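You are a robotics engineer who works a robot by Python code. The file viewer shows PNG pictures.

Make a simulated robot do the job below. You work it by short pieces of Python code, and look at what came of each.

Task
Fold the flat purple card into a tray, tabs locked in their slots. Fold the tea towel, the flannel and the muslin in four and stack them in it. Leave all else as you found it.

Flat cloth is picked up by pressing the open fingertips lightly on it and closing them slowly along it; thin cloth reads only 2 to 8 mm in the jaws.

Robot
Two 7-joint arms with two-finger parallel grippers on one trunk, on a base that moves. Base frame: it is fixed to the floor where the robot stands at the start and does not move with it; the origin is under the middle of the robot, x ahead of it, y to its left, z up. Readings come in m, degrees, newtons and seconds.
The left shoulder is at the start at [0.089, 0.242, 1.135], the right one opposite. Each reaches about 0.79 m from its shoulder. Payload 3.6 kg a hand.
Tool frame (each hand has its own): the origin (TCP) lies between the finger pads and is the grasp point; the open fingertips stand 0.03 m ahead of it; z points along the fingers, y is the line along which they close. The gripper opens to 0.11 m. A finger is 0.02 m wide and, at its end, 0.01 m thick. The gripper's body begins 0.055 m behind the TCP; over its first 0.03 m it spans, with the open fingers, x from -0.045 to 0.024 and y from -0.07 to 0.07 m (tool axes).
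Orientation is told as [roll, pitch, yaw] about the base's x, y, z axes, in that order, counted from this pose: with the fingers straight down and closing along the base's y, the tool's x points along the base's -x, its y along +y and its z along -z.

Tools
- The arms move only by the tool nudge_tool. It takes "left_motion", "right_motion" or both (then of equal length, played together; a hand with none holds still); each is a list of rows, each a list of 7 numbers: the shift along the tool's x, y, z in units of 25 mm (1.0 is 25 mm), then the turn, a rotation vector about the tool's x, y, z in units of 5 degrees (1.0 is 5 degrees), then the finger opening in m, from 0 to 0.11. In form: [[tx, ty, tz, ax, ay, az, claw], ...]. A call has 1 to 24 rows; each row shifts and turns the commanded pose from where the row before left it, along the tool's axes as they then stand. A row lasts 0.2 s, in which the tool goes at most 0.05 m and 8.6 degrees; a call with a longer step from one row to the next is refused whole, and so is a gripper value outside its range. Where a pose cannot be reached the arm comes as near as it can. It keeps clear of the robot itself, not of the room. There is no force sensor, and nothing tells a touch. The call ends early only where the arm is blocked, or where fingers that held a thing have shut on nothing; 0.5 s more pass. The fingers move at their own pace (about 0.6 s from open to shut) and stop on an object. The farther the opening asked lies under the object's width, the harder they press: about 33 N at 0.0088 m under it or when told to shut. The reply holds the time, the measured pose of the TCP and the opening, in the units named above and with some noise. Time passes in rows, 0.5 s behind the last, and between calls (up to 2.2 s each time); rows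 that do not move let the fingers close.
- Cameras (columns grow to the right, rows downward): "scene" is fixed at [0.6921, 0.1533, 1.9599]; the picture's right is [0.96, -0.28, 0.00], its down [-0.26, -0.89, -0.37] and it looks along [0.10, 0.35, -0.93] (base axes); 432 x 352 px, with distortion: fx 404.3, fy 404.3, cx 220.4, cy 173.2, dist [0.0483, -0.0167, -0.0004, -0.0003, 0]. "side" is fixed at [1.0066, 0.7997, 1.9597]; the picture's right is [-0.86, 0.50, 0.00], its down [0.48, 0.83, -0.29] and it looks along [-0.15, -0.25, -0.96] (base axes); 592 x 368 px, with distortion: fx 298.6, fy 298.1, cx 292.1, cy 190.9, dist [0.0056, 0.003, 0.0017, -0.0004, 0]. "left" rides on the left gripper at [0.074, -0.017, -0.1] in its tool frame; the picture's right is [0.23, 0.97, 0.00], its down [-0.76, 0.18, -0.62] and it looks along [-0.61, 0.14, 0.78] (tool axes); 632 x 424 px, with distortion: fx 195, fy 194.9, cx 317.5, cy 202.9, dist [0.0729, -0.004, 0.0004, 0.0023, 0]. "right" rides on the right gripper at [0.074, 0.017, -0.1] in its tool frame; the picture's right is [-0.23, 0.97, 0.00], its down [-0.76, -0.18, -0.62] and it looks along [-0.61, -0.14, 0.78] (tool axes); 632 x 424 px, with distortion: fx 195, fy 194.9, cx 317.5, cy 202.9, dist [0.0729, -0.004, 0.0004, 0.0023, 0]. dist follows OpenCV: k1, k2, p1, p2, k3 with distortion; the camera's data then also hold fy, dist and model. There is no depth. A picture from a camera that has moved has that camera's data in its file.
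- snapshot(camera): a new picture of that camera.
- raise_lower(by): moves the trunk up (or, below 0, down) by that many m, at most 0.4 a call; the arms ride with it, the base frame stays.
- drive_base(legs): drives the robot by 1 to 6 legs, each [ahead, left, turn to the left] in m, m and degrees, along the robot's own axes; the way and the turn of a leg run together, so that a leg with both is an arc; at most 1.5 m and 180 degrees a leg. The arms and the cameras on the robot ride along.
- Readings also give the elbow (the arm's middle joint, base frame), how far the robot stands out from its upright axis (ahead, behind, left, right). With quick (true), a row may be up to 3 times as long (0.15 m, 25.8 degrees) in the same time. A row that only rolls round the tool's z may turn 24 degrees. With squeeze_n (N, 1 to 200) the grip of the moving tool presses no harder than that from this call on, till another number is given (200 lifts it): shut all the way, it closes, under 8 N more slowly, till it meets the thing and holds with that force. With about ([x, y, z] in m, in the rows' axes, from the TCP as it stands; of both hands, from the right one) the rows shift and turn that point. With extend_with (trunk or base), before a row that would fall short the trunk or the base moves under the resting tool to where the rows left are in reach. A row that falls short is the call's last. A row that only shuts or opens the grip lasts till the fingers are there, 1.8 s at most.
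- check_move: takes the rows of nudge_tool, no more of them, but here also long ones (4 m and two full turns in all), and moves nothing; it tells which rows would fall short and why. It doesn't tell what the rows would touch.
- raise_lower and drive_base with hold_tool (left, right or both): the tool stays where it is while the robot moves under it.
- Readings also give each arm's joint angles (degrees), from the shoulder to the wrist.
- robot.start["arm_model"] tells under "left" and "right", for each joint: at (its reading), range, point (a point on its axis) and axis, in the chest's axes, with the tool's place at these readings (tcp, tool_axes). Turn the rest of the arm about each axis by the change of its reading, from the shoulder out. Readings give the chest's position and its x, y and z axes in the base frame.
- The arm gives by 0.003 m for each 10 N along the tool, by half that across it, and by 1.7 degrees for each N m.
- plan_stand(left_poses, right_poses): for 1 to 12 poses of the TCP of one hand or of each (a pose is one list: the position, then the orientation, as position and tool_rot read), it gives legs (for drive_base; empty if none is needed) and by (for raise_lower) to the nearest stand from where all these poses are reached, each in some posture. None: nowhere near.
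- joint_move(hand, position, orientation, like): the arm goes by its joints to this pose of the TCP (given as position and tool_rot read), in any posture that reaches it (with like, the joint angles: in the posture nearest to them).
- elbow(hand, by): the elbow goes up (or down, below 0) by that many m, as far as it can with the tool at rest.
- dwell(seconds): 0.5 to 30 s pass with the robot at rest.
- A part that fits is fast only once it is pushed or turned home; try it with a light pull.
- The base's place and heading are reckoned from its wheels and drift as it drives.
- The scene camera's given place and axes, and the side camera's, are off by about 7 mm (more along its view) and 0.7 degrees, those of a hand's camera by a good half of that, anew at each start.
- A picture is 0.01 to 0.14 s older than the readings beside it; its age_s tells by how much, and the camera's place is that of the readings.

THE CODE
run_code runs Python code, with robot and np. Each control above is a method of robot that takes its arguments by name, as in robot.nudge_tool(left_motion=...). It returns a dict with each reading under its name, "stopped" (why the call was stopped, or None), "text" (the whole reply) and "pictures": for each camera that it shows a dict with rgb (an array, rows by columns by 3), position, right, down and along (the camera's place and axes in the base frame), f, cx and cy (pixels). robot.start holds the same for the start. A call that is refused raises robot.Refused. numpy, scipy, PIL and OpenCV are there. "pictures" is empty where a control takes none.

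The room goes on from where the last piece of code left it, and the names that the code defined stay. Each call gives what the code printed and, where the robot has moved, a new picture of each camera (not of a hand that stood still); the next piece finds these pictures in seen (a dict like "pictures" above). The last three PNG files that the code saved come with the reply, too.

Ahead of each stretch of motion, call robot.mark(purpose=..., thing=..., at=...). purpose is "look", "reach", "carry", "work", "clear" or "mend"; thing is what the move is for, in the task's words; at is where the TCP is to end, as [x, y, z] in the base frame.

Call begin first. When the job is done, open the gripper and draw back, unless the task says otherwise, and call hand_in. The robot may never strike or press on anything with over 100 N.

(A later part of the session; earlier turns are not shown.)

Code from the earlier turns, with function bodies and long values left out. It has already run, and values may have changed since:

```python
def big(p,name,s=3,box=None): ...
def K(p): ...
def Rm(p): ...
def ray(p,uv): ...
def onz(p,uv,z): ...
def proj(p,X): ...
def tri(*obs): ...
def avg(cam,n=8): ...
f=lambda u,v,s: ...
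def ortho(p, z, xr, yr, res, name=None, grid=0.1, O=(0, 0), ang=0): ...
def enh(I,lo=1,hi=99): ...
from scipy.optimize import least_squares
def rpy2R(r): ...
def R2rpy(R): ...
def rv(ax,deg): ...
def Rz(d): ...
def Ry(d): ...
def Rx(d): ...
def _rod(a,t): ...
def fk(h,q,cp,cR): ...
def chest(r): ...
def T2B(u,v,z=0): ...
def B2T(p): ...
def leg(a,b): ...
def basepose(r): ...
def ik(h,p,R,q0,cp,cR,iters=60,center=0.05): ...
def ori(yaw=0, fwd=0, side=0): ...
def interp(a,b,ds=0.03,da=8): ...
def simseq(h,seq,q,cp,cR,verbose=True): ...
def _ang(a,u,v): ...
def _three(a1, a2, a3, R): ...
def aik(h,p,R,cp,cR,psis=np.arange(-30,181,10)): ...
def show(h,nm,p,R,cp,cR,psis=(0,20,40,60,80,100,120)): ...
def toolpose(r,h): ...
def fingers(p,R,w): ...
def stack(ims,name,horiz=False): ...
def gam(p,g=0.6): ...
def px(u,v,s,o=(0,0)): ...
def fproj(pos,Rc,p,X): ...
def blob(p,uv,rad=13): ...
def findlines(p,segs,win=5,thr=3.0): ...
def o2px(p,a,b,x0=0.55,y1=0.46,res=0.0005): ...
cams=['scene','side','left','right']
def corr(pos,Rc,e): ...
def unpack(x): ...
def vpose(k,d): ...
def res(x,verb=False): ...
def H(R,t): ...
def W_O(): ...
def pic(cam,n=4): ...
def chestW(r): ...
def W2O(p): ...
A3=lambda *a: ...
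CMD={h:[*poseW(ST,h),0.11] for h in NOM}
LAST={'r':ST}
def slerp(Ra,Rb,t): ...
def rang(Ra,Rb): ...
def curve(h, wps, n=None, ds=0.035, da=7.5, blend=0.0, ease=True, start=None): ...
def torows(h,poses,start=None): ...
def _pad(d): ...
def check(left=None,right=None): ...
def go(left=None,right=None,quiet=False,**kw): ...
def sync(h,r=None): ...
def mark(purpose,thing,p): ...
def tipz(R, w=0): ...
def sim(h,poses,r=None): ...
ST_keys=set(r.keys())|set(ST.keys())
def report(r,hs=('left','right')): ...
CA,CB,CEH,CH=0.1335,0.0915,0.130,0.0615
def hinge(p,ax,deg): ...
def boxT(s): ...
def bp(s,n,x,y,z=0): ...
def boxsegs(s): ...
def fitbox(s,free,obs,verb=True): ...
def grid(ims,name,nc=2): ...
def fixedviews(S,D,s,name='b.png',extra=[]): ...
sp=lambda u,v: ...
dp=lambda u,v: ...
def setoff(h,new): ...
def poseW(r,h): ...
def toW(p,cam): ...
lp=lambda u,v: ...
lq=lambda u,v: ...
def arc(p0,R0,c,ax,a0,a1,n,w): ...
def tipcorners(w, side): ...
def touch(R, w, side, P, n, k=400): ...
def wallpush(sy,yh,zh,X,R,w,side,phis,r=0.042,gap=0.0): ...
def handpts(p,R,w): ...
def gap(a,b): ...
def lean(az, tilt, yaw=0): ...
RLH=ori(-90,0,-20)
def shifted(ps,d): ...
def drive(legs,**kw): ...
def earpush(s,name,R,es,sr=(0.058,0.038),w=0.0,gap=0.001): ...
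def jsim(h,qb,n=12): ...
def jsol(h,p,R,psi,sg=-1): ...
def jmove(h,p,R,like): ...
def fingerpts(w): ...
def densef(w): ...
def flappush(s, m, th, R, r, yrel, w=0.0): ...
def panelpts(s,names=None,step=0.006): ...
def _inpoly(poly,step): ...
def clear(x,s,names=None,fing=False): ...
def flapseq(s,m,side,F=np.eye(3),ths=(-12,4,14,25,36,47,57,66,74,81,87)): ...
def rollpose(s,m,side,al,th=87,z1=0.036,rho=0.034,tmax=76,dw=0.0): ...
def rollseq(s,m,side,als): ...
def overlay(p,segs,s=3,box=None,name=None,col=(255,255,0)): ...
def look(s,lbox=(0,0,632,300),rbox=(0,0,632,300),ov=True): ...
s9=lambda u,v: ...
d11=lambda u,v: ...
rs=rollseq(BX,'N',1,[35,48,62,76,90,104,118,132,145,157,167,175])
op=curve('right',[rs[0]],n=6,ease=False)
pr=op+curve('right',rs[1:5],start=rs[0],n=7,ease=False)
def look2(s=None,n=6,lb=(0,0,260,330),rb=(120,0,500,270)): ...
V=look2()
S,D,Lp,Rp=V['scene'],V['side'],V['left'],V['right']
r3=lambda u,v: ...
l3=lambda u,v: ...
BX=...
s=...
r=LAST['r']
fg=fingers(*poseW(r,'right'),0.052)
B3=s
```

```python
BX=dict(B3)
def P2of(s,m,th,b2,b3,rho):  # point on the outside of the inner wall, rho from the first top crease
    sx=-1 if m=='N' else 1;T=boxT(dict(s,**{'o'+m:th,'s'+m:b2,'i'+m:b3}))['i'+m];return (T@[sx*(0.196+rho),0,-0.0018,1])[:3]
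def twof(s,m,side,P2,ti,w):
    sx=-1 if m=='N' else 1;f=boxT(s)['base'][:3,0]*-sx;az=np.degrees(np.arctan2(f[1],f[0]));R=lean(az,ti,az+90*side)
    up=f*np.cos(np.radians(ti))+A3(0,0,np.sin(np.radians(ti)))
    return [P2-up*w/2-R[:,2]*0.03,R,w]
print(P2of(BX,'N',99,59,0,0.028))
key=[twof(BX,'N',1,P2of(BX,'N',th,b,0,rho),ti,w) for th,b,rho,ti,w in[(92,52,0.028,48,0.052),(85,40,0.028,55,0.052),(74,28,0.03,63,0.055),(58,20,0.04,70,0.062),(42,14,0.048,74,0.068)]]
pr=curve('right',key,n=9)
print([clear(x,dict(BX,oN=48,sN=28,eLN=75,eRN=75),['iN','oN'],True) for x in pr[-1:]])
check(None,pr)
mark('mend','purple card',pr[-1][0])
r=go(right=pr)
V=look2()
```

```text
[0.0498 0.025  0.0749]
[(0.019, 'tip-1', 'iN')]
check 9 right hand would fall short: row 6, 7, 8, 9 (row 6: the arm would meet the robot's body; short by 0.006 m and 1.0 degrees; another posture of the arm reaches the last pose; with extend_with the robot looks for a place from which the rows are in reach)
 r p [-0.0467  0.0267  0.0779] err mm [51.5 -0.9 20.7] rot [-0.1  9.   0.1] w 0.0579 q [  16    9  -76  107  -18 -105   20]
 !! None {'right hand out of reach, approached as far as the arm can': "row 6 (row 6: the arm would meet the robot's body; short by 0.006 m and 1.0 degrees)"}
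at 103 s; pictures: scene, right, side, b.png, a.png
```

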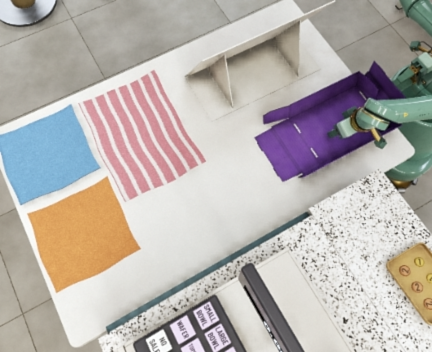

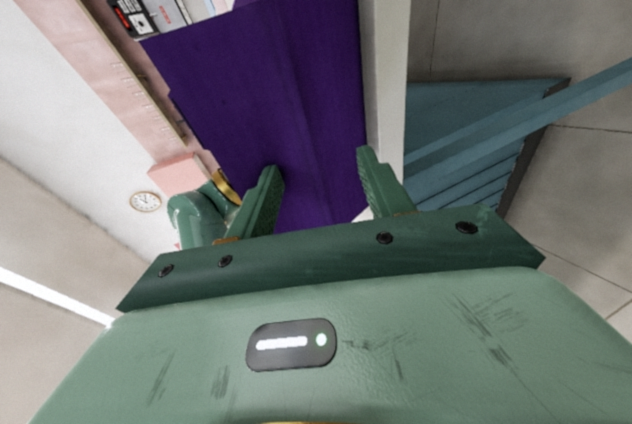

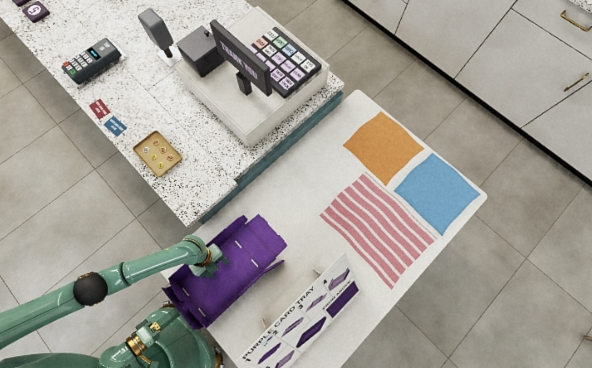

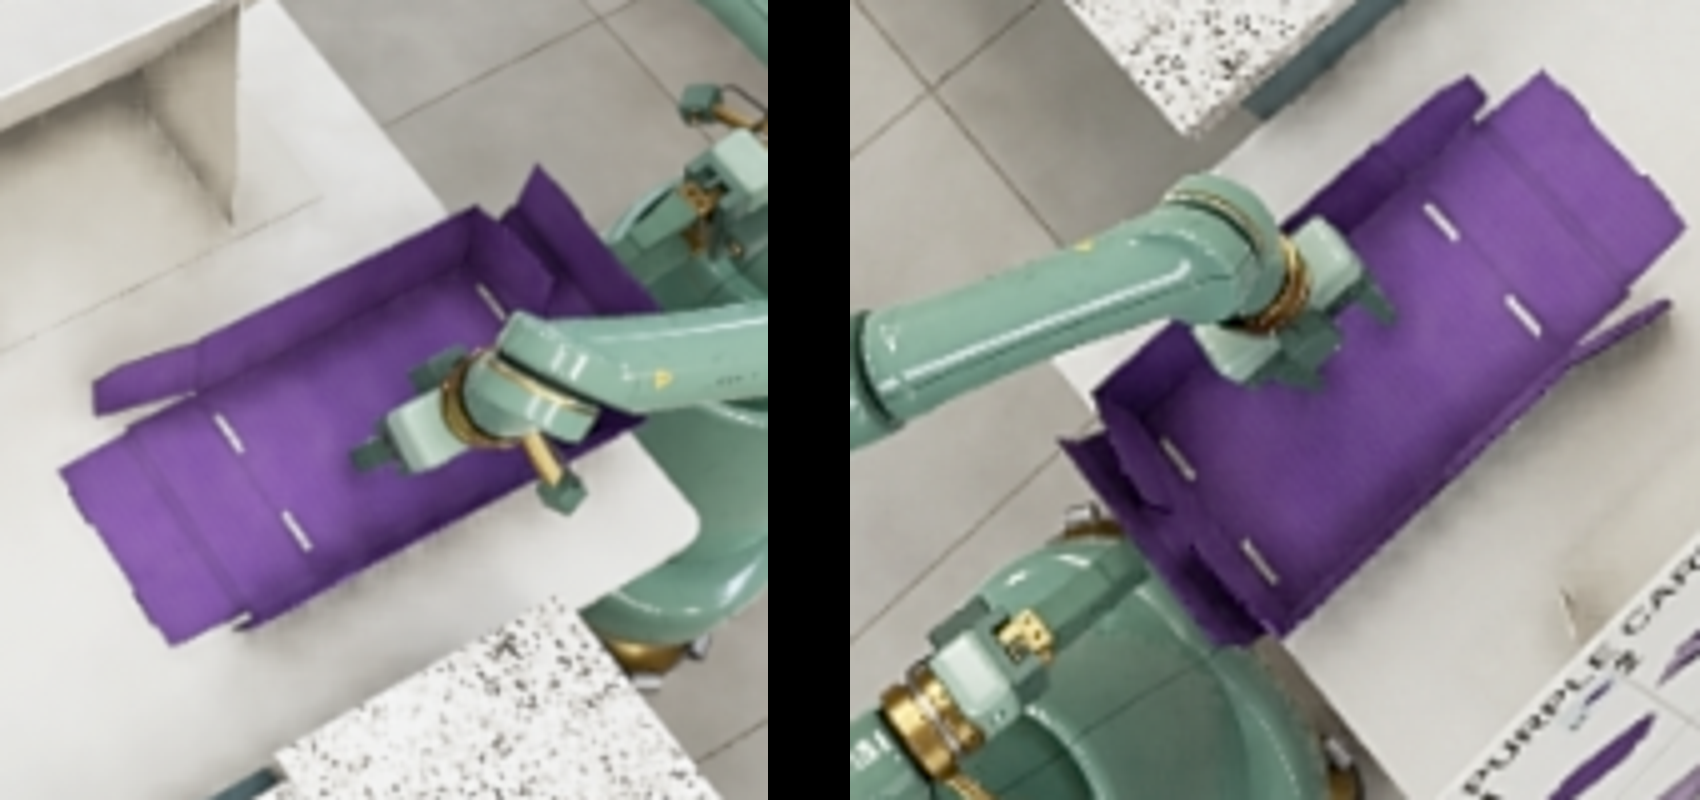

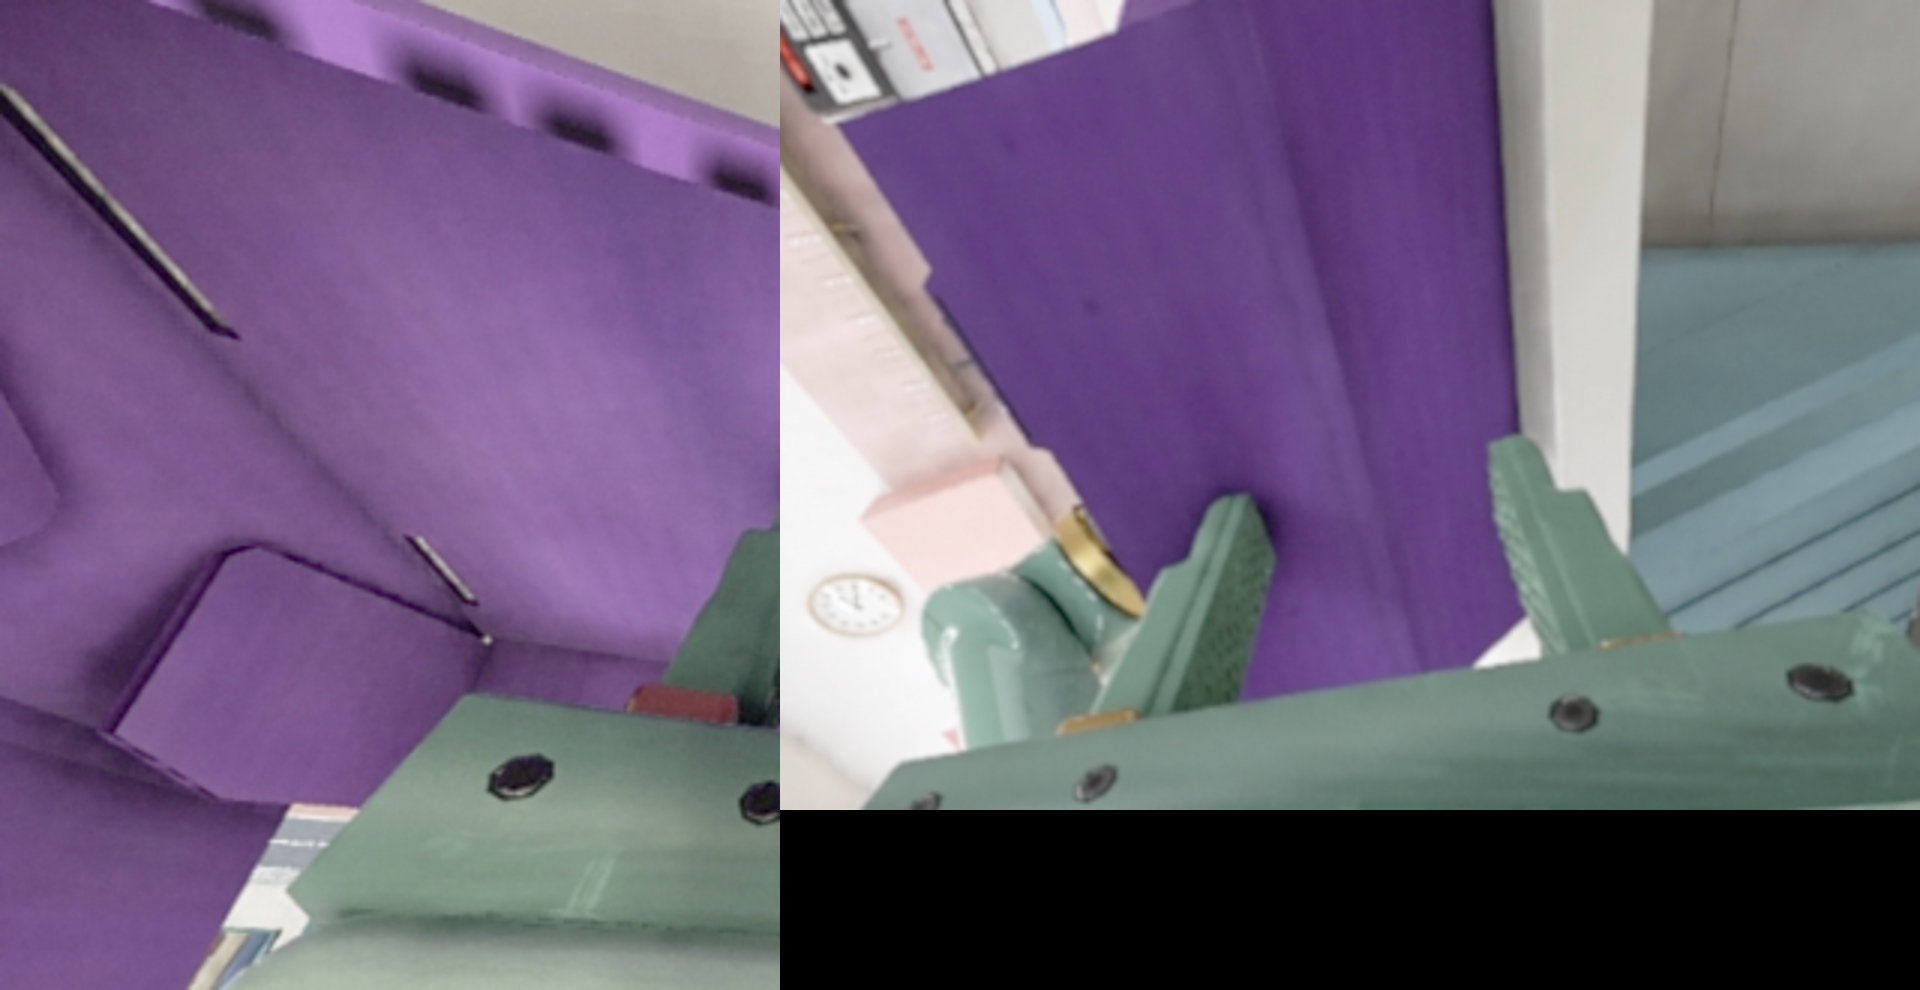

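```python
sync('right');CMD['right'][2]=0.058
def check(left=None,right=None,strict=True):
    d,n=_pad({h:v for h,v in(('left',left),('right',right)) if v})
    if n>24:
        idx=np.unique(np.linspace(0,n-1,24).round().astype(int));d={h:[v[i] for i in idx] for h,v in d.items()}
    r=robot.check_move(**{h+'_motion':torows(h,v) for h,v in d.items()});print('check',n,r['text'])
    if strict and 'every row is in reach' not in r['text']:raise RuntimeError('not in reach')
ST_keys|={k for k in LAST['r'] if 'allow a turn' in k}
def go(left=None,right=None,quiet=False,**kw):
    d,n=_pad({h:v for h,v in(('left',left),('right',right)) if v});k=int(np.ceil(n/24));m=int(np.ceil(n/k))
    for i in range(0,n,m):
        r=robot.nudge_tool(**{h+'_motion':torows(h,v[i:i+m]) for h,v in d.items()},**kw);LAST['r']=r
        for h,v in d.items():CMD[h]=list(v[i:i+m][-1])
        if r['stopped'] or any('short' in k_ or 'out of reach' in k_ for k_ in r):
            print(r['text']);report(r,d)
            for h in d:sync(h)
            raise RuntimeError('stopped')
    if not quiet:report(r,d)
    return r
RLW=ori(-181,0,0)
q=CMD['left'][0];yw=BX['y']+CB
w1=slerp(RLH,ori(-135,0,-10),1)
pl=curve('left',[(q+[0,0.008,0.05],slerp(RLH,w1,0.4),0.055),(A3(0.16,0.09,0.105),w1,0.05),(A3(0.155,yw+0.019,0.105),RLW,0.046)],n=15,blend=0.8)
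print([clear(x,dict(BX,oN=72,sN=25,eLN=85,eRN=85),fing=True) for x in pl])
check(pl)
mark('mend','purple card',pl[-1][0])
r=go(pl)
V=look2(lb=(130,0,500,300))
```

```text
[(0.006, 'tip-1', 'base'), (0.023, 'tip-1', 'base'), (0.038, 'tip-1', 'base'), (0.048, 'tip-1', 'base'), (0.044, 'tip-1', 'wL'), (0.035, 'tip-1', 'wL'), (0.027, 'tip-1', 'wL'), (0.02, 'tip-1', 'wL'), (0.014, 'tip-1', 'wL'), (0.013, 'tip-1', 'wL'), (0.014, 'tip-1', 'wL'), (0.015, 'tip-1', 'wL'), (0.018, 'tip-1', 'wL'), (0.024, 'tip-1', 'wL'), (0.027, 'tip-1', 'wL')]
check 15 every row is in reach
 l p [0.1558 0.134  0.1046] err mm [ 0.8  0.2 -0.4] rot [-0.1 -0.1  0.1] w 0.0468 q [  57    6  -41   65   82 -129 -103]
at 107 s; pictures: scene, left, side, b.png
```

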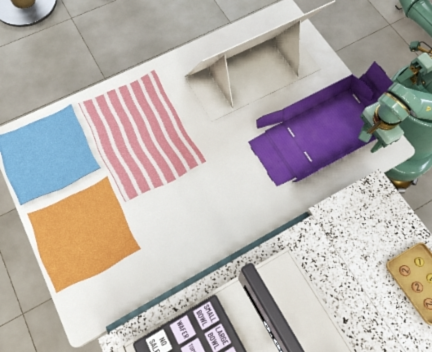

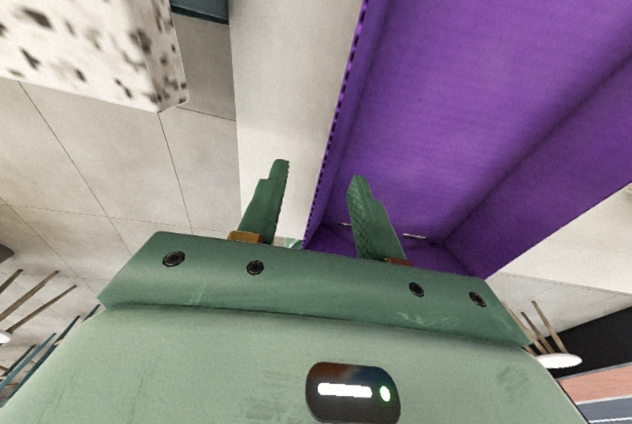

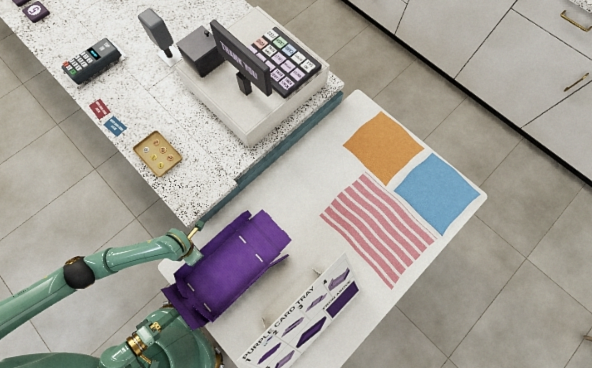

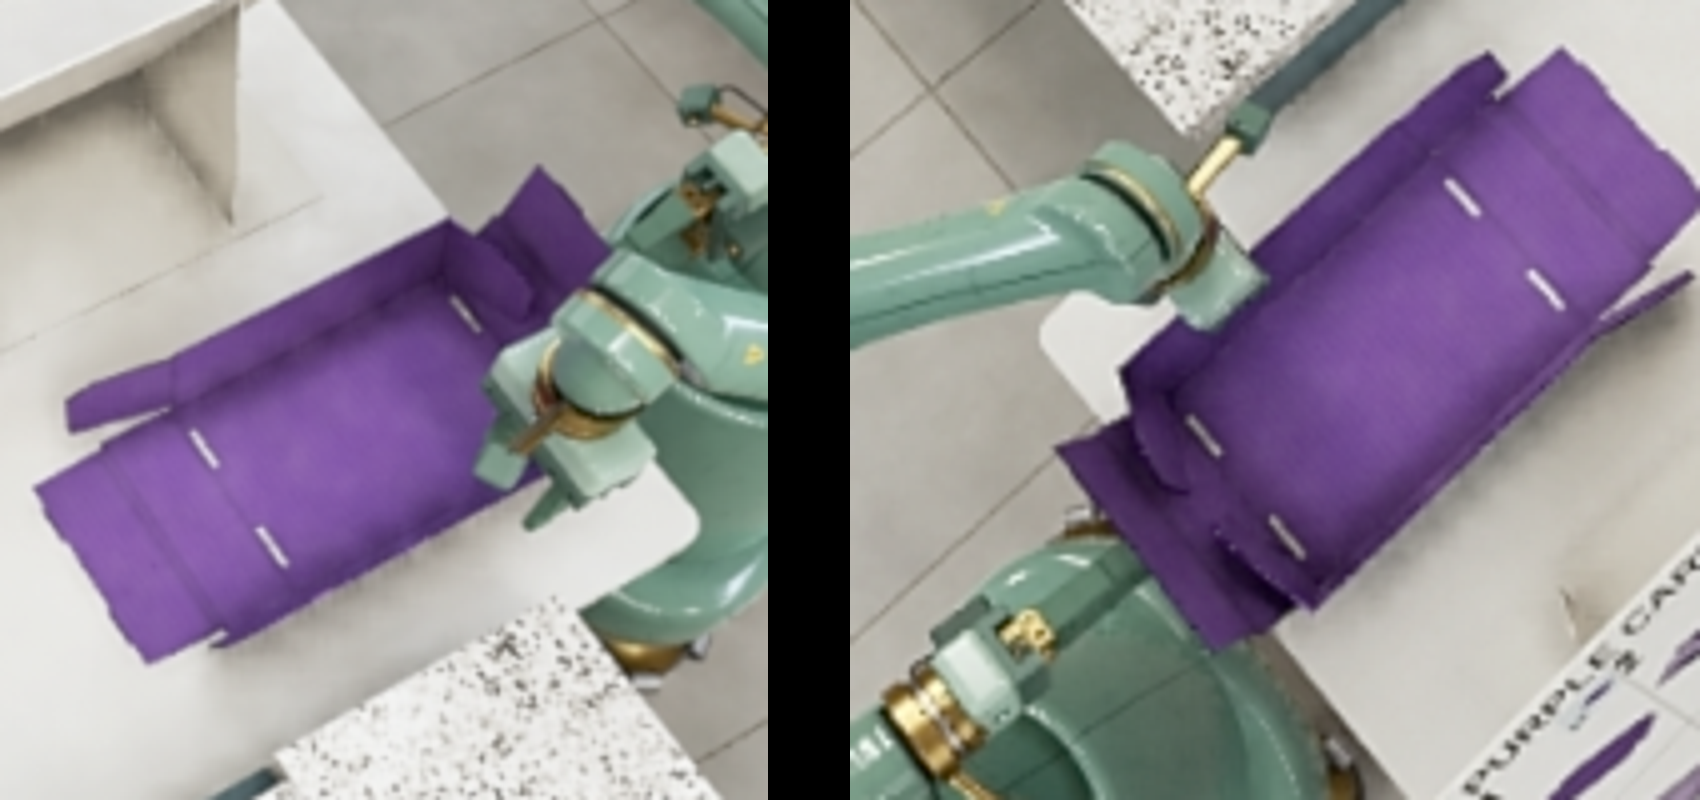

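```python
S,D,Lp,Rp=V['scene'],V['side'],V['left'],V['right']
BX=fitbox(BX,['x','y','yaw'],[(S,('base',.1265,-.0485),sp(204,449)),(S,('base',.1265,.0485),sp(272,547)),(S,('base',-.1265,-.0485),sp(465,314)),(D,('base',.1265,.0485),dp(1463,198)),(D,('base',.1265,-.0485),dp(1546,290)),(D,('base',-.1265,.0485),dp(1204,436)),(D,('base',-.1265,-.0485),dp(1287,537))])
BX=fitbox(dict(BX,oN=60,sN=25,iN=0,eLN=80,eRN=80),['wL','wR','oN','sN'],[(D,('wL',-.13,.153),dp(1119,370)),(S,('wR',-.13,-.153),sp(450,220)),(D,('wR',-.13,-.153),dp(1315,611)),(S,('iN',-.2635,-.086),sp(540,165)),(S,('oN',-.196,-.0925),sp(492,218)),(D,('iN',-.2635,.086),dp(1055,449)),(D,('iN',-.2635,-.086),dp(1214,651))])
r=LAST['r']
fixedviews(S,D,BX,'c.png',extra=fingers(*poseW(r,'left'),0.046))
stack([overlay(gam(Lp,0.55),boxsegs(BX),3,(230,0,632,300)),overlay(gam(Rp,0.55),boxsegs(BX),3,(100,0,450,270))],'d.png',True)
```

```text
{'x': 0.1733, 'y': 0.0233, 'yaw': -0.2071} res [-0.  -0.   0.  -0.1  0.1 -0.  -0.1 -0.1  0.1 -0.1 -0.1  0.  -0.   0.1]
{'wL': 68.8716, 'wR': 77.3743, 'oN': 61.5398, 'sN': 20.0538} res [-0.5  0.3  0.2 -0.6 -0.7  0.3 -0.6 -0.4  0.1 -0.7 -0.5 -0.3  0.2  0.4]
at 107 s; pictures: c.png
```

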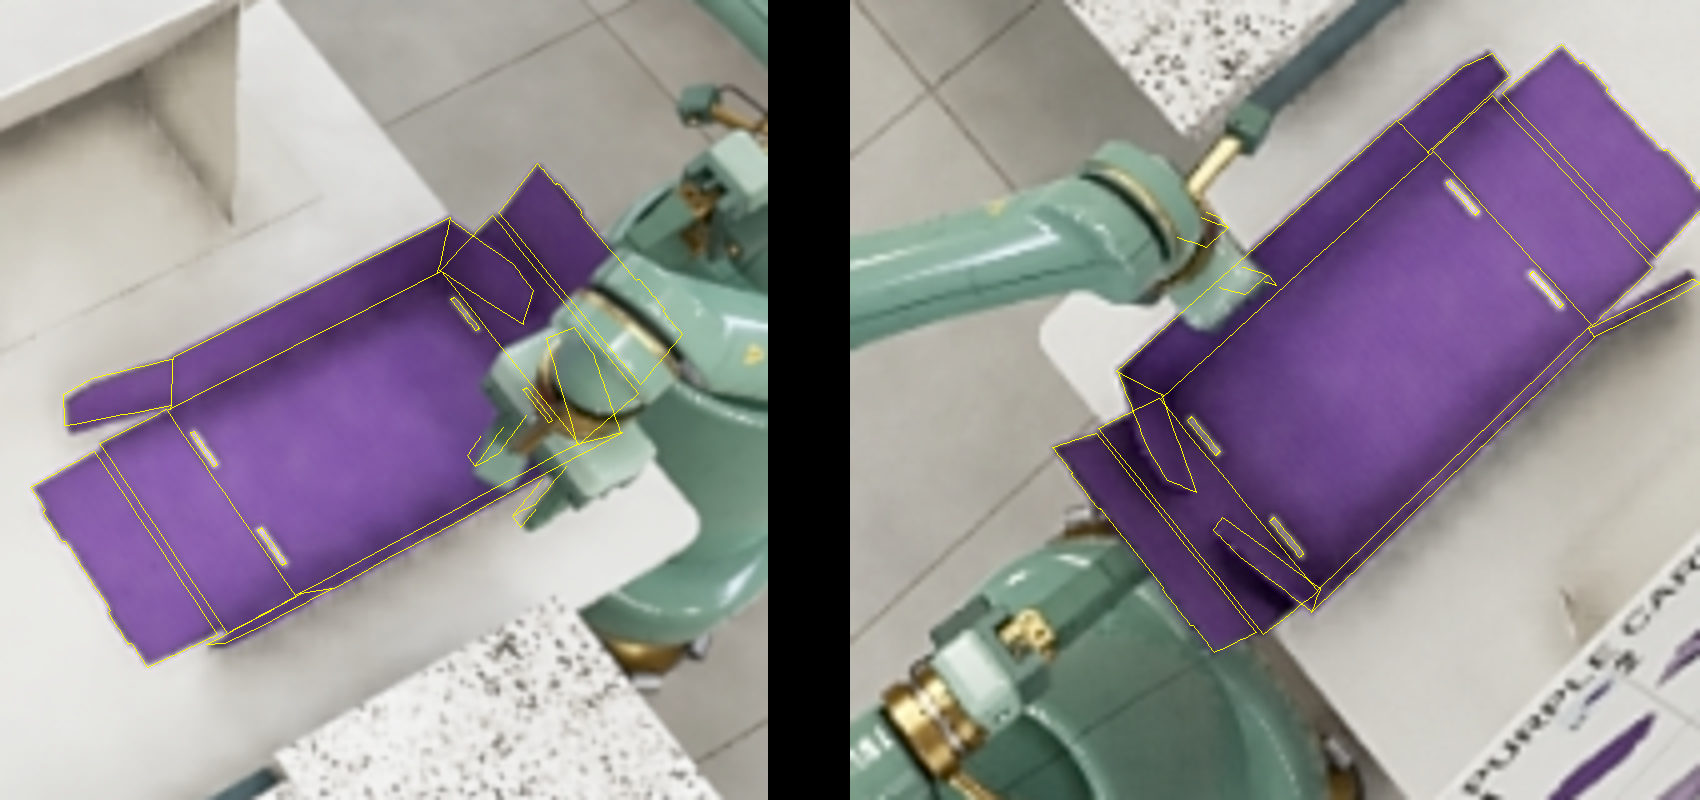

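```python
stack([overlay(gam(Lp,0.55),boxsegs(BX),3,(230,0,632,300)),overlay(gam(Rp,0.55),boxsegs(BX),3,(100,0,450,270))],'d.png')
```

```text
at 107 s; pictures: d.png
```

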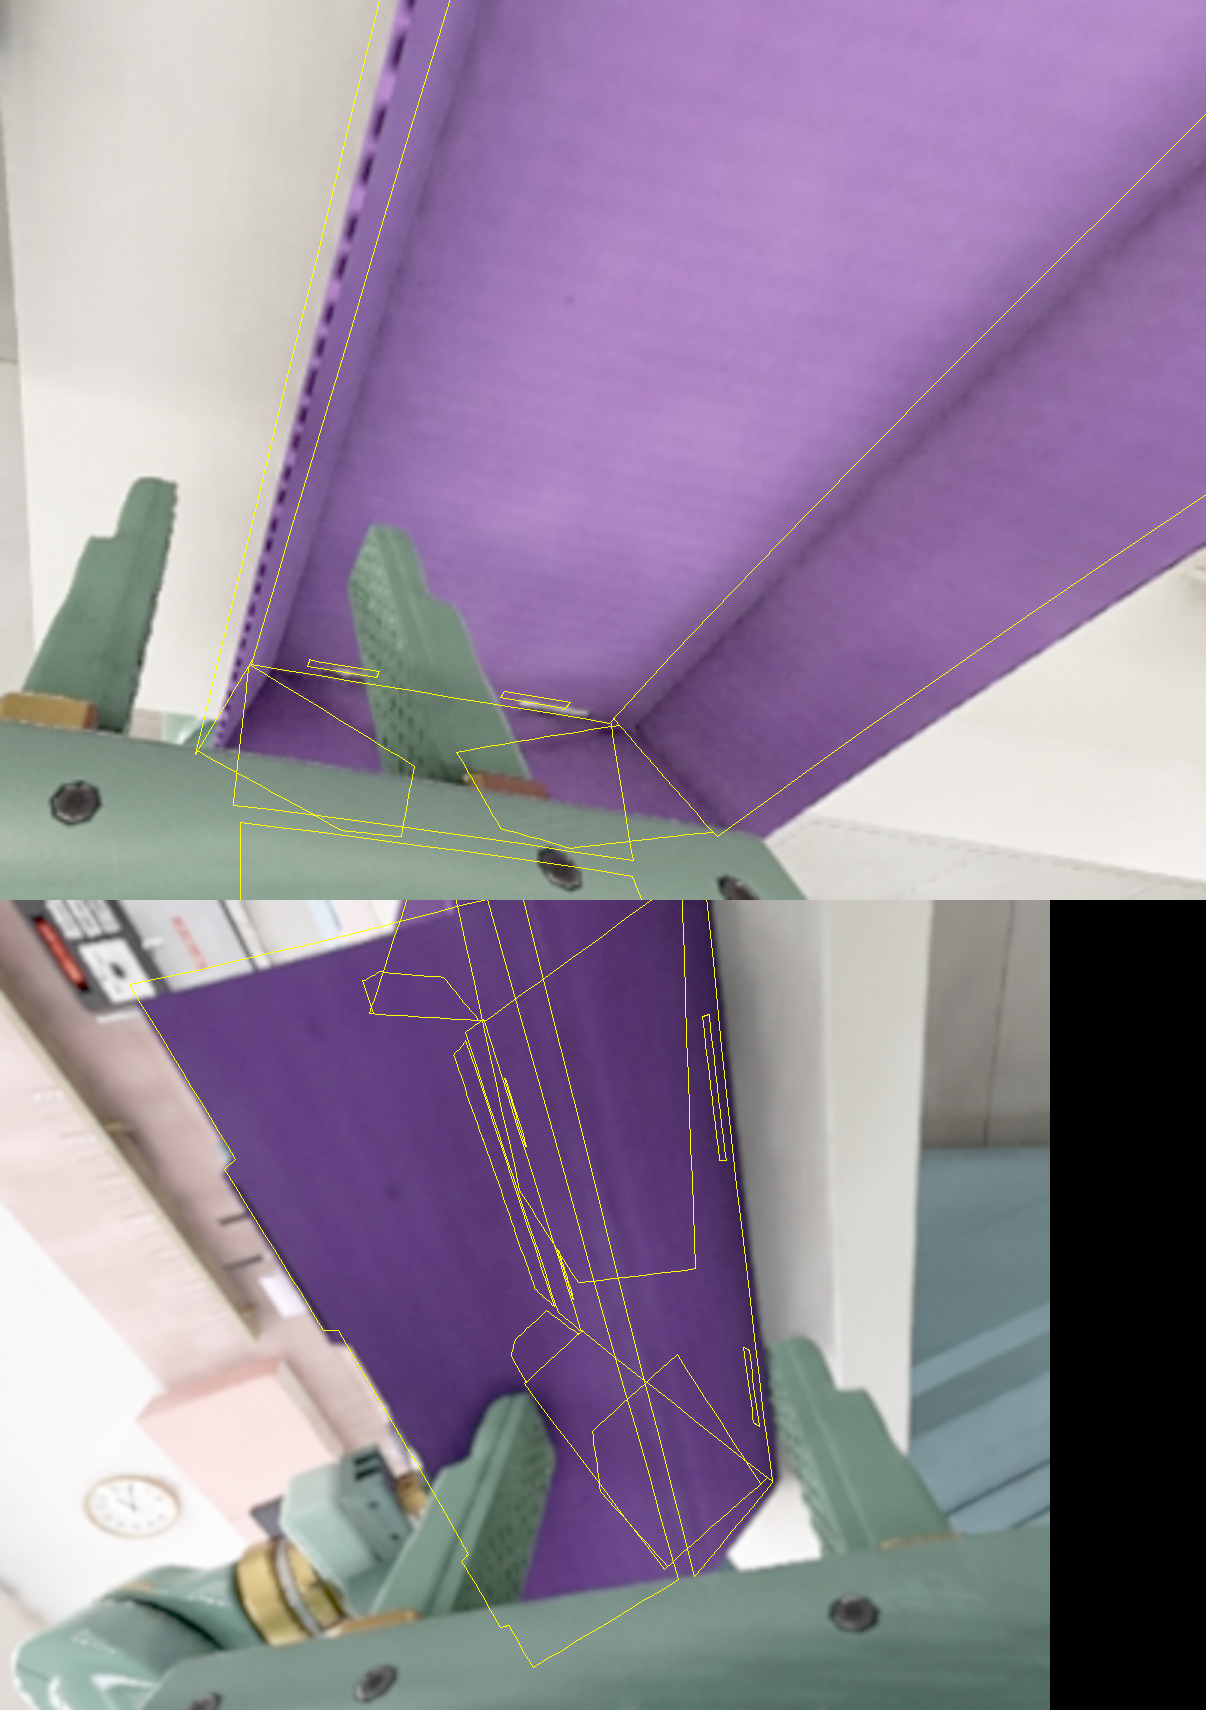

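```python
def fitlines(s,free,obs,pts=[],verb=True):
    # obs: (picture, panel, (x,y,z) a, (x,y,z) b, pixel on that line)
    def f(x):
        t=dict(s,**dict(zip(free,x)));o=[]
        for p,n,a,b,uv in obs:
            A,B=bp(t,n,*a),bp(t,n,*b);o0,d=ray(p,uv);nn=np.cross(A-o0,B-o0);o.append(p['f']*d@nn/np.linalg.norm(nn))
        for p,q,uv in pts:o+=list(proj(p,bp(t,*q))[0]-uv)
        return np.array(o)
    so=least_squares(f,[s.get(k,0) for k in free],x_scale=[0.001 if k in'xyz' else 1 for k in free])
    if verb:print({k:round(float(v),4) for k,v in zip(free,so.x)},'res',so.fun.round(1))
    return dict(s,**dict(zip(free,map(float,so.x))))
l3=lambda u,v:px(u,v,3,(230,0));r3=lambda u,v:px(u,v-900,3,(100,0))
top=('wL',(-.13,.153,-.0009),(.13,.153,-.0009));topR=('wR',(-.13,-.153,-.0018),(.13,-.153,-.0018))
s=fitlines(BX,['x','y','z'],[(Lp,*top,l3(404,10)),(Lp,*top,l3(222,740)),(Lp,*topR,l3(1200,552)),(Lp,*topR,l3(780,828))],[(Lp,('base',-.1265,-.0485),l3(556,708))])
h2=('oN',(-.196,-.09,-.0018),(-.196,.09,-.0018))
s2=fitlines(BX,['oN','sN'],[(Rp,*h2,r3(590,1030)),(Rp,*h2,r3(668,1350))],[(Rp,('iN',-.2635,-.086,-.0018),r3(140,998))])
p,R=poseW(r,'right');c=p+R@[0,-0.029,0.03];c2=p+R@[0,0.029,0.03];print(c,c2,R[:,1]);T=boxT(s2)['iN'];print((np.linalg.inv(T)@np.r_[c,1])[:3],(np.linalg.inv(T)@np.r_[c2,1])[:3])
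```

```text
{'x': 0.1768, 'y': 0.0178, 'z': 0.0073} res [-1.7  2.5 -0.4 -0.  -0.4 -0.3]
{'oN': 56.7279, 'sN': 33.6104} res [-1.6 -3.6  3.3 -3.7]
[-0.0058  0.0261  0.0906] [-0.0306  0.0263  0.0382] [-0.4274  0.0028 -0.9041]
[-0.2333  0.0021 -0.0116] [-0.1807  0.0022 -0.0361]
at 107 s; pictures: none, as the robot has not moved
```

```python
setoff('left',(0.001,0.0005,-0.007))
BX.update(oN=57,sN=32,iN=0)
yw=BX['y']+CB+0.0008;RLW=ori(-180.2,0,0)
pl=curve('left',[(A3(0.168,yw+0.02,0.075),RLW,0.046),(A3(0.168,yw+0.017,0.042),RLW,0.044)],n=5,blend=0.5)
pl+=[[A3(0.168,yw+d,0.042),RLW,w] for d,w in[(0.011,0.03),(0.006,0.018),(0.002,0.0),(0,0.0),(0,0.0)]]
check(pl)
mark('reach','purple card',pl[-1][0])
r=go(pl,squeeze_n=30)
BX['wL']=90
V={c:pic(c,6) for c in cams};S,D,Lp,Rp=V['scene'],V['side'],V['left'],V['right']
fixedviews(S,D,BX)
stack([overlay(gam(Lp,0.55),boxsegs(BX),3,(230,0,632,300)),overlay(gam(Rp,0.55),boxsegs(BX),3,(100,0,450,270))],'d.png')
```

```text
check 10 every row is in reach
 l p [0.169  0.1163 0.0415] err mm [ 1.   0.6 -0.5] rot [-0.2  0.1  0. ] w 0.0024 q [  59    0  -45   45   69 -108 -118]
at 109 s; pictures: scene, left, side, b.png, d.png
```

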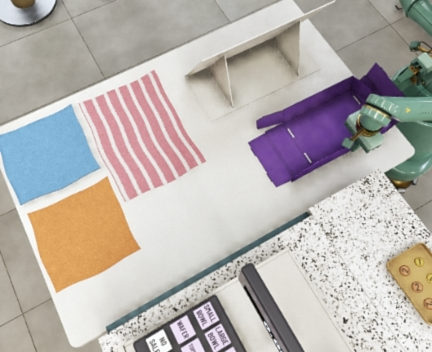

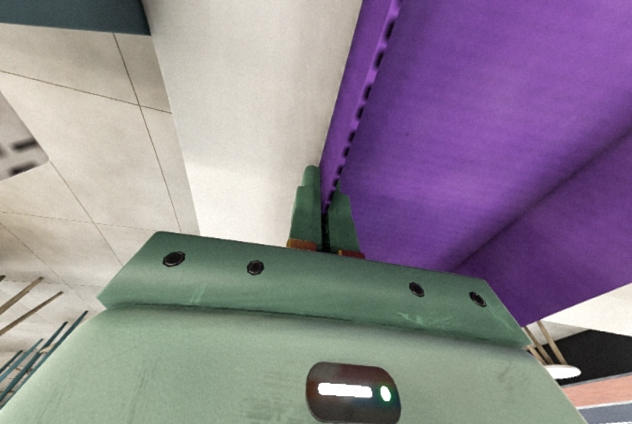

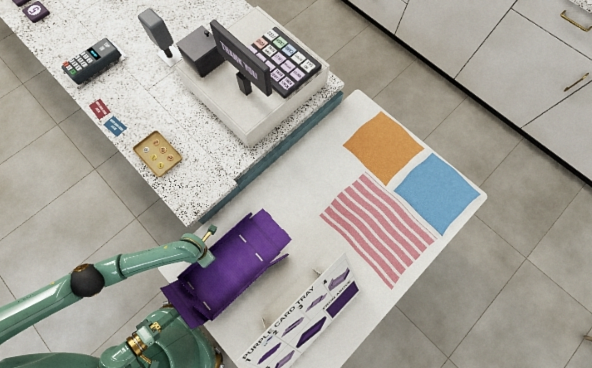

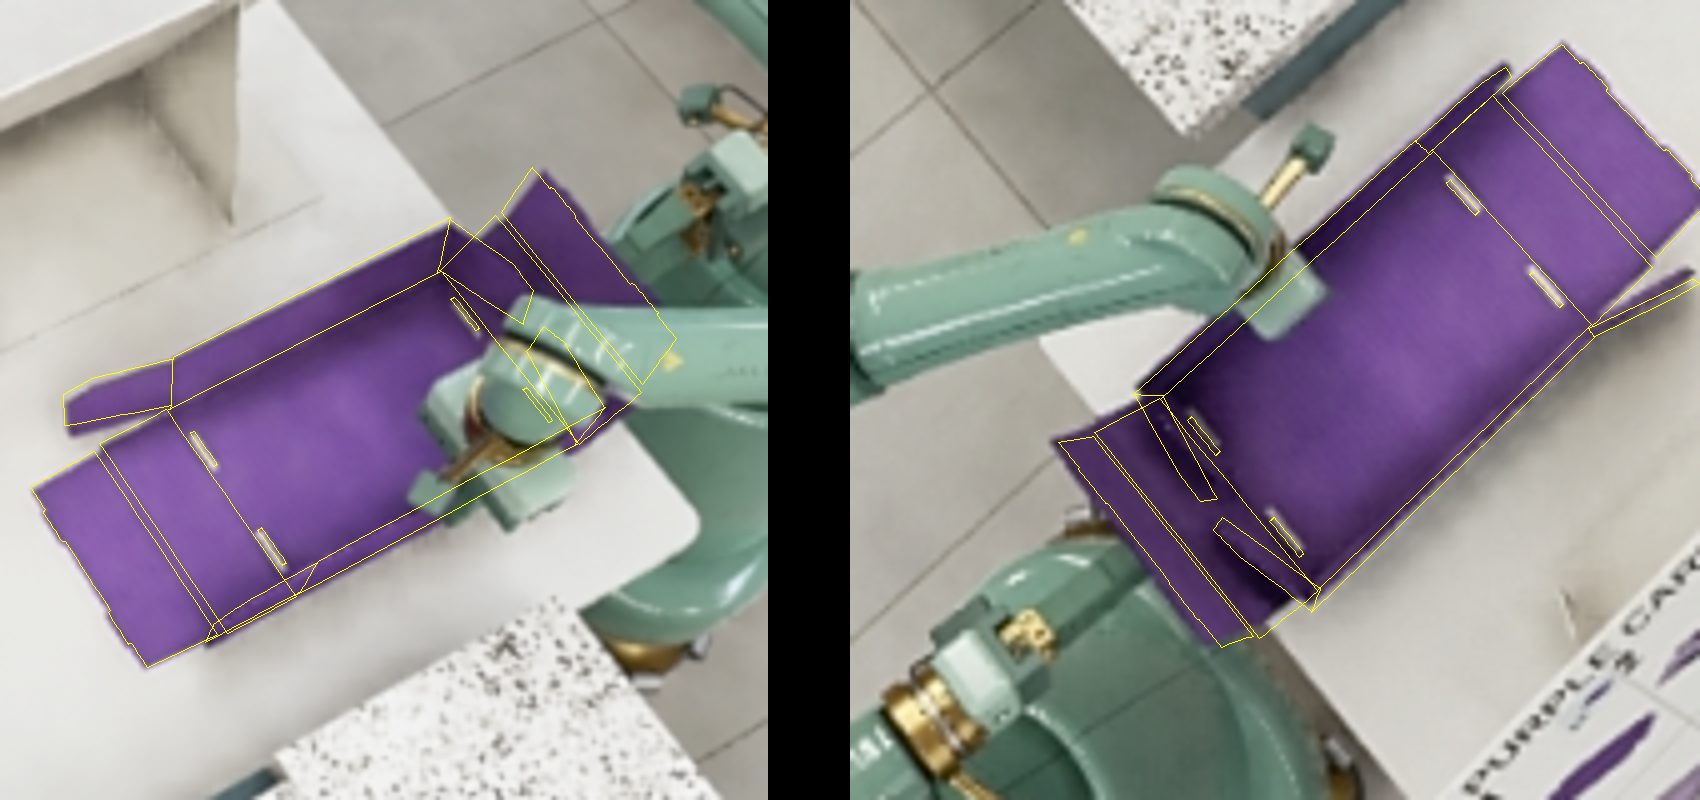

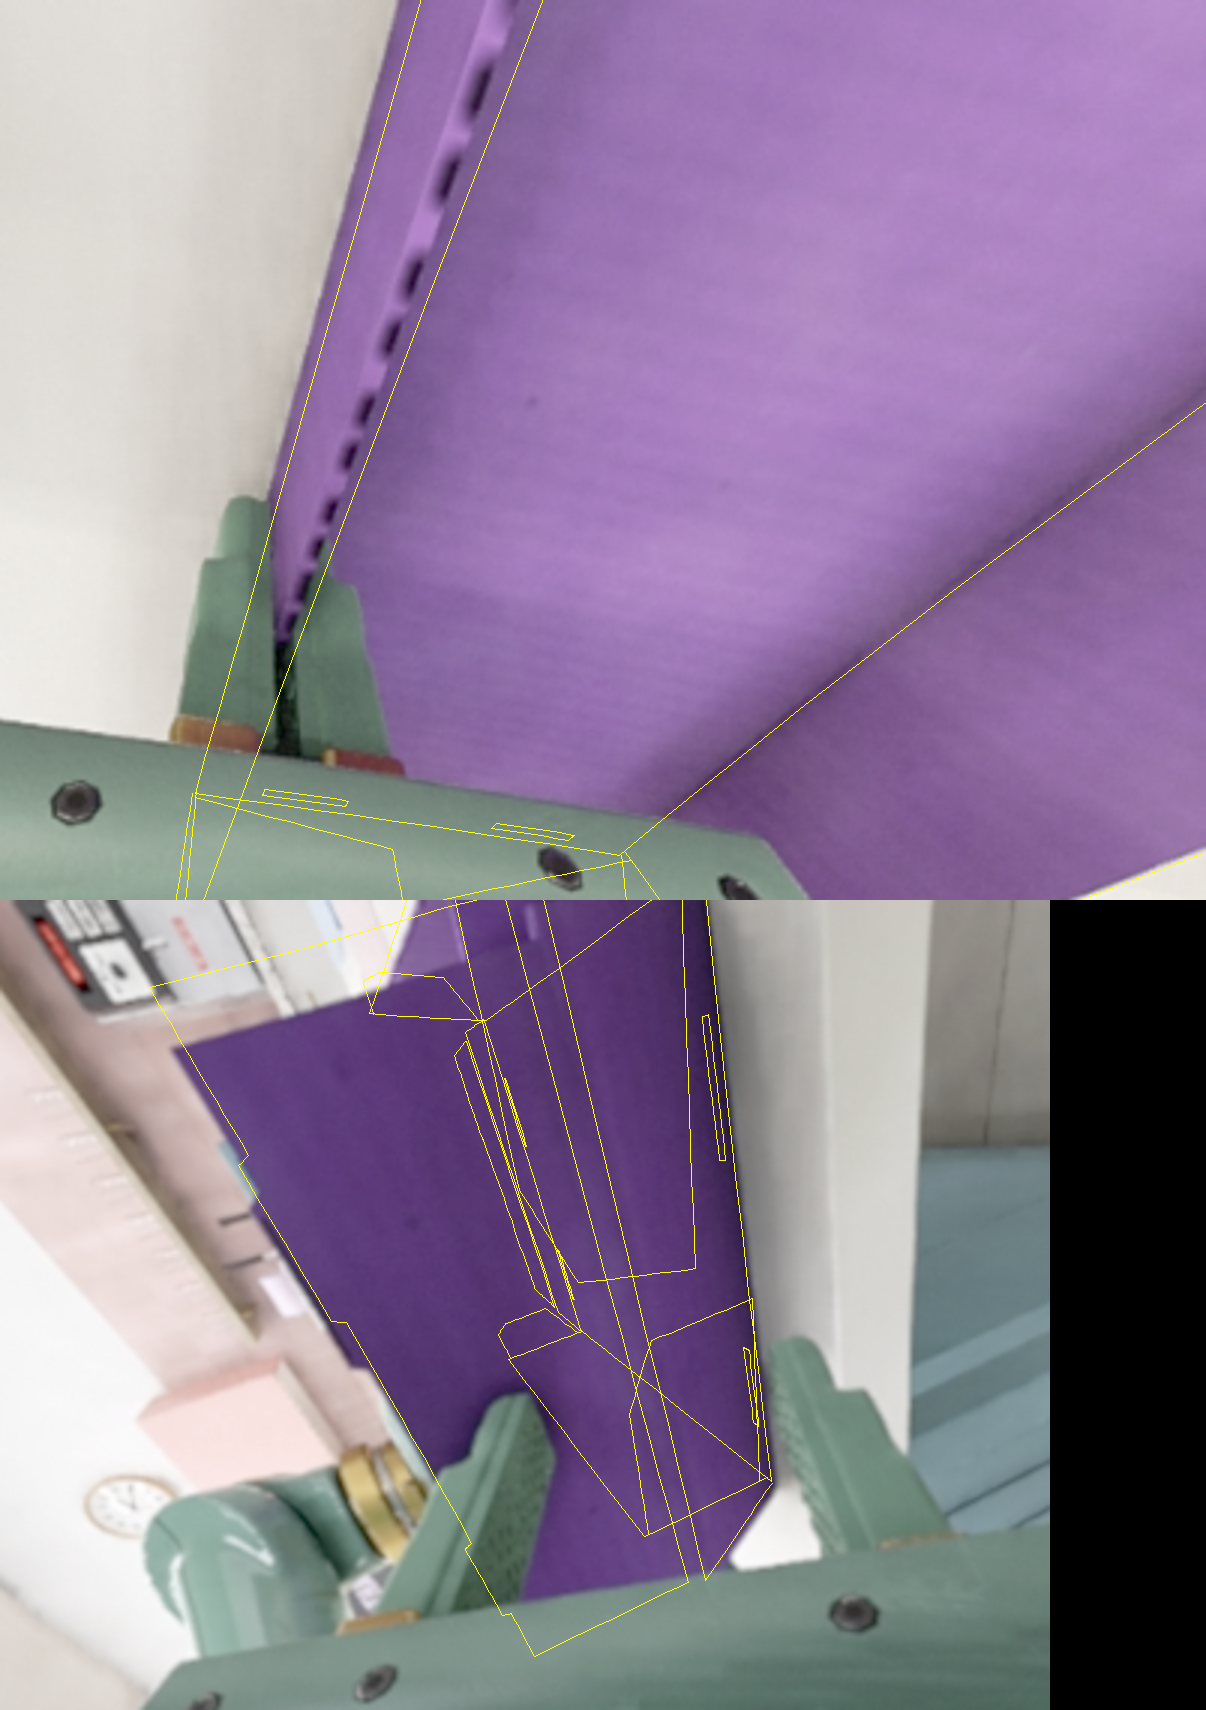

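```python
BX=fitbox(BX,['x','y','yaw'],[(S,('base',.1265,-.0485),sp(205,451)),(S,('base',.1265,.0485),sp(273,550)),(S,('base',-.1265,-.0485),sp(469,319)),(D,('base',.1265,.0485),dp(1461,194)),(D,('base',.1265,-.0485),dp(1544,287)),(D,('base',-.1265,.0485),dp(1200,431)),(D,('base',-.1265,-.0485),dp(1283,532))])
def roll2(s,m,side,th,al,rho,z1=0.036,back=0.002,tmax=68,yrel=0.0,b2max=92):
    sx=-1 if m=='N' else 1;b2=min(al,b2max);T=boxT(dict(s,**{'o'+m:th,'s'+m:b2,'i'+m:al-b2}))
    P1=(T['o'+m]@[sx*(CA+z1),yrel,-0.0018-back,1])[:3];P2=(T['i'+m]@[sx*(0.196+rho),yrel,-0.0018,1])[:3]
    f=T['base'][:3,0]*-sx;c=P2-P1;w=np.linalg.norm(c);ti=min(np.degrees(np.arctan2(c[2],c@f)),tmax)
    x=twof(s,m,side,P2,ti,w)
    if 180-th-al+ti>90:   # the fingertip's outer edge leads
        n=-T['i'+m][:3,2];up=x[1][:,1]*np.sign(x[1][2,1]);x[0]=x[0]-n*min(0,0.009*(up@n))
    return x,ti
key=[]
for th,al,rho,tm in[(63,30,0.038,65),(73,30,0.04,66),(83,32,0.041,67),(89.5,36,0.042,68),(89.5,46,0.042,68),(89.5,56,0.042,68),(89.5,66,0.042,68),(89.5,76,0.042,68)]:
    x,ti=roll2(BX,'N',1,th,al,rho,tmax=tm,yrel=0.008);key.append(x);print(th,al,x[0].round(3),round(ti),round(x[2],3),round(gap(x,CMD['left']),3))
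print(CMD['right'][0],CMD['right'][2])
pr=curve('right',key,n=12);check(None,pr)
```

```text
{'x': 0.1737, 'y': 0.0271, 'yaw': -0.7174} res [ 0.2  0.1  0.  -0.1 -0.  -0.2  0.1  0.   0.1 -0.   0.1 -0.1 -0.1  0. ]
63 30 [-0.032  0.038  0.079] 65 0.064 0.121
73 30 [-0.013  0.037  0.083] 66 0.066 0.104
83 32 [0.008 0.037 0.082] 67 0.067 0.086
89.5 36 [0.022 0.037 0.08 ] 67 0.067 0.075
89.5 46 [0.026 0.037 0.08 ] 61 0.066 0.071
89.5 56 [0.03  0.037 0.08 ] 54 0.064 0.066
89.5 66 [0.034 0.037 0.08 ] 48 0.061 0.062
89.5 76 [0.038 0.037 0.079] 42 0.058 0.06
[-0.0467  0.0267  0.0779] 0.058
check 12 every row is in reach
at 109 s; pictures: scene, side
```

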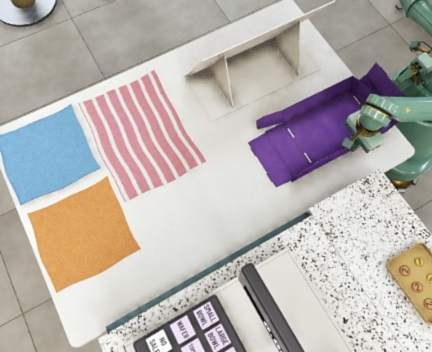

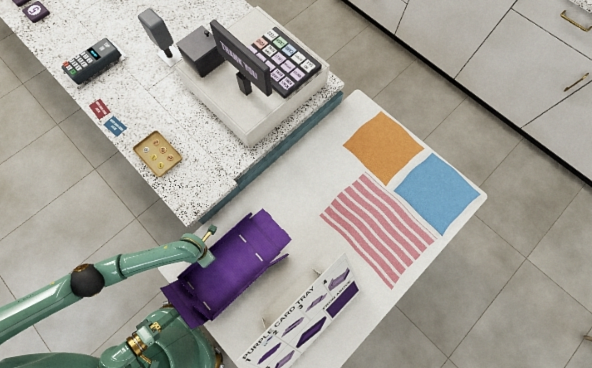

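```python
mark('work','purple card',pr[-1][0])
r=go(right=pr);report(r,['left'])
BX.update(oN=90,sN=76,iN=0,eLN=90,eRN=90)
def look3(s,lb=(230,0,632,300),rb=(100,0,480,270),n=6):
    global S,D,Lp,Rp
    V={c:pic(c,n) for c in cams};S,D,Lp,Rp=V['scene'],V['side'],V['left'],V['right'];sg=boxsegs(s) if s else []
    fixedviews(S,D,None)
    stack([overlay(gam(Lp,0.55),sg,3,lb),overlay(gam(Rp,0.55),sg,3,rb)],'d.png')
look3(BX)
```

```text
r p [0.0389 0.0374 0.0796] err mm [0.7 0.7 0.8] rot [ 0.3 -0.5 -0.2] w 0.0582 q [  24    0  -57  100   14 -107    2]
 l p [0.169  0.1165 0.0415] err mm [ 1.   0.8 -0.5] rot [-0.2  0.1  0.2] w 0.0024 q [  59    0  -45   45   69 -108 -117]
at 112 s; pictures: scene, right, side, b.png, d.png
```

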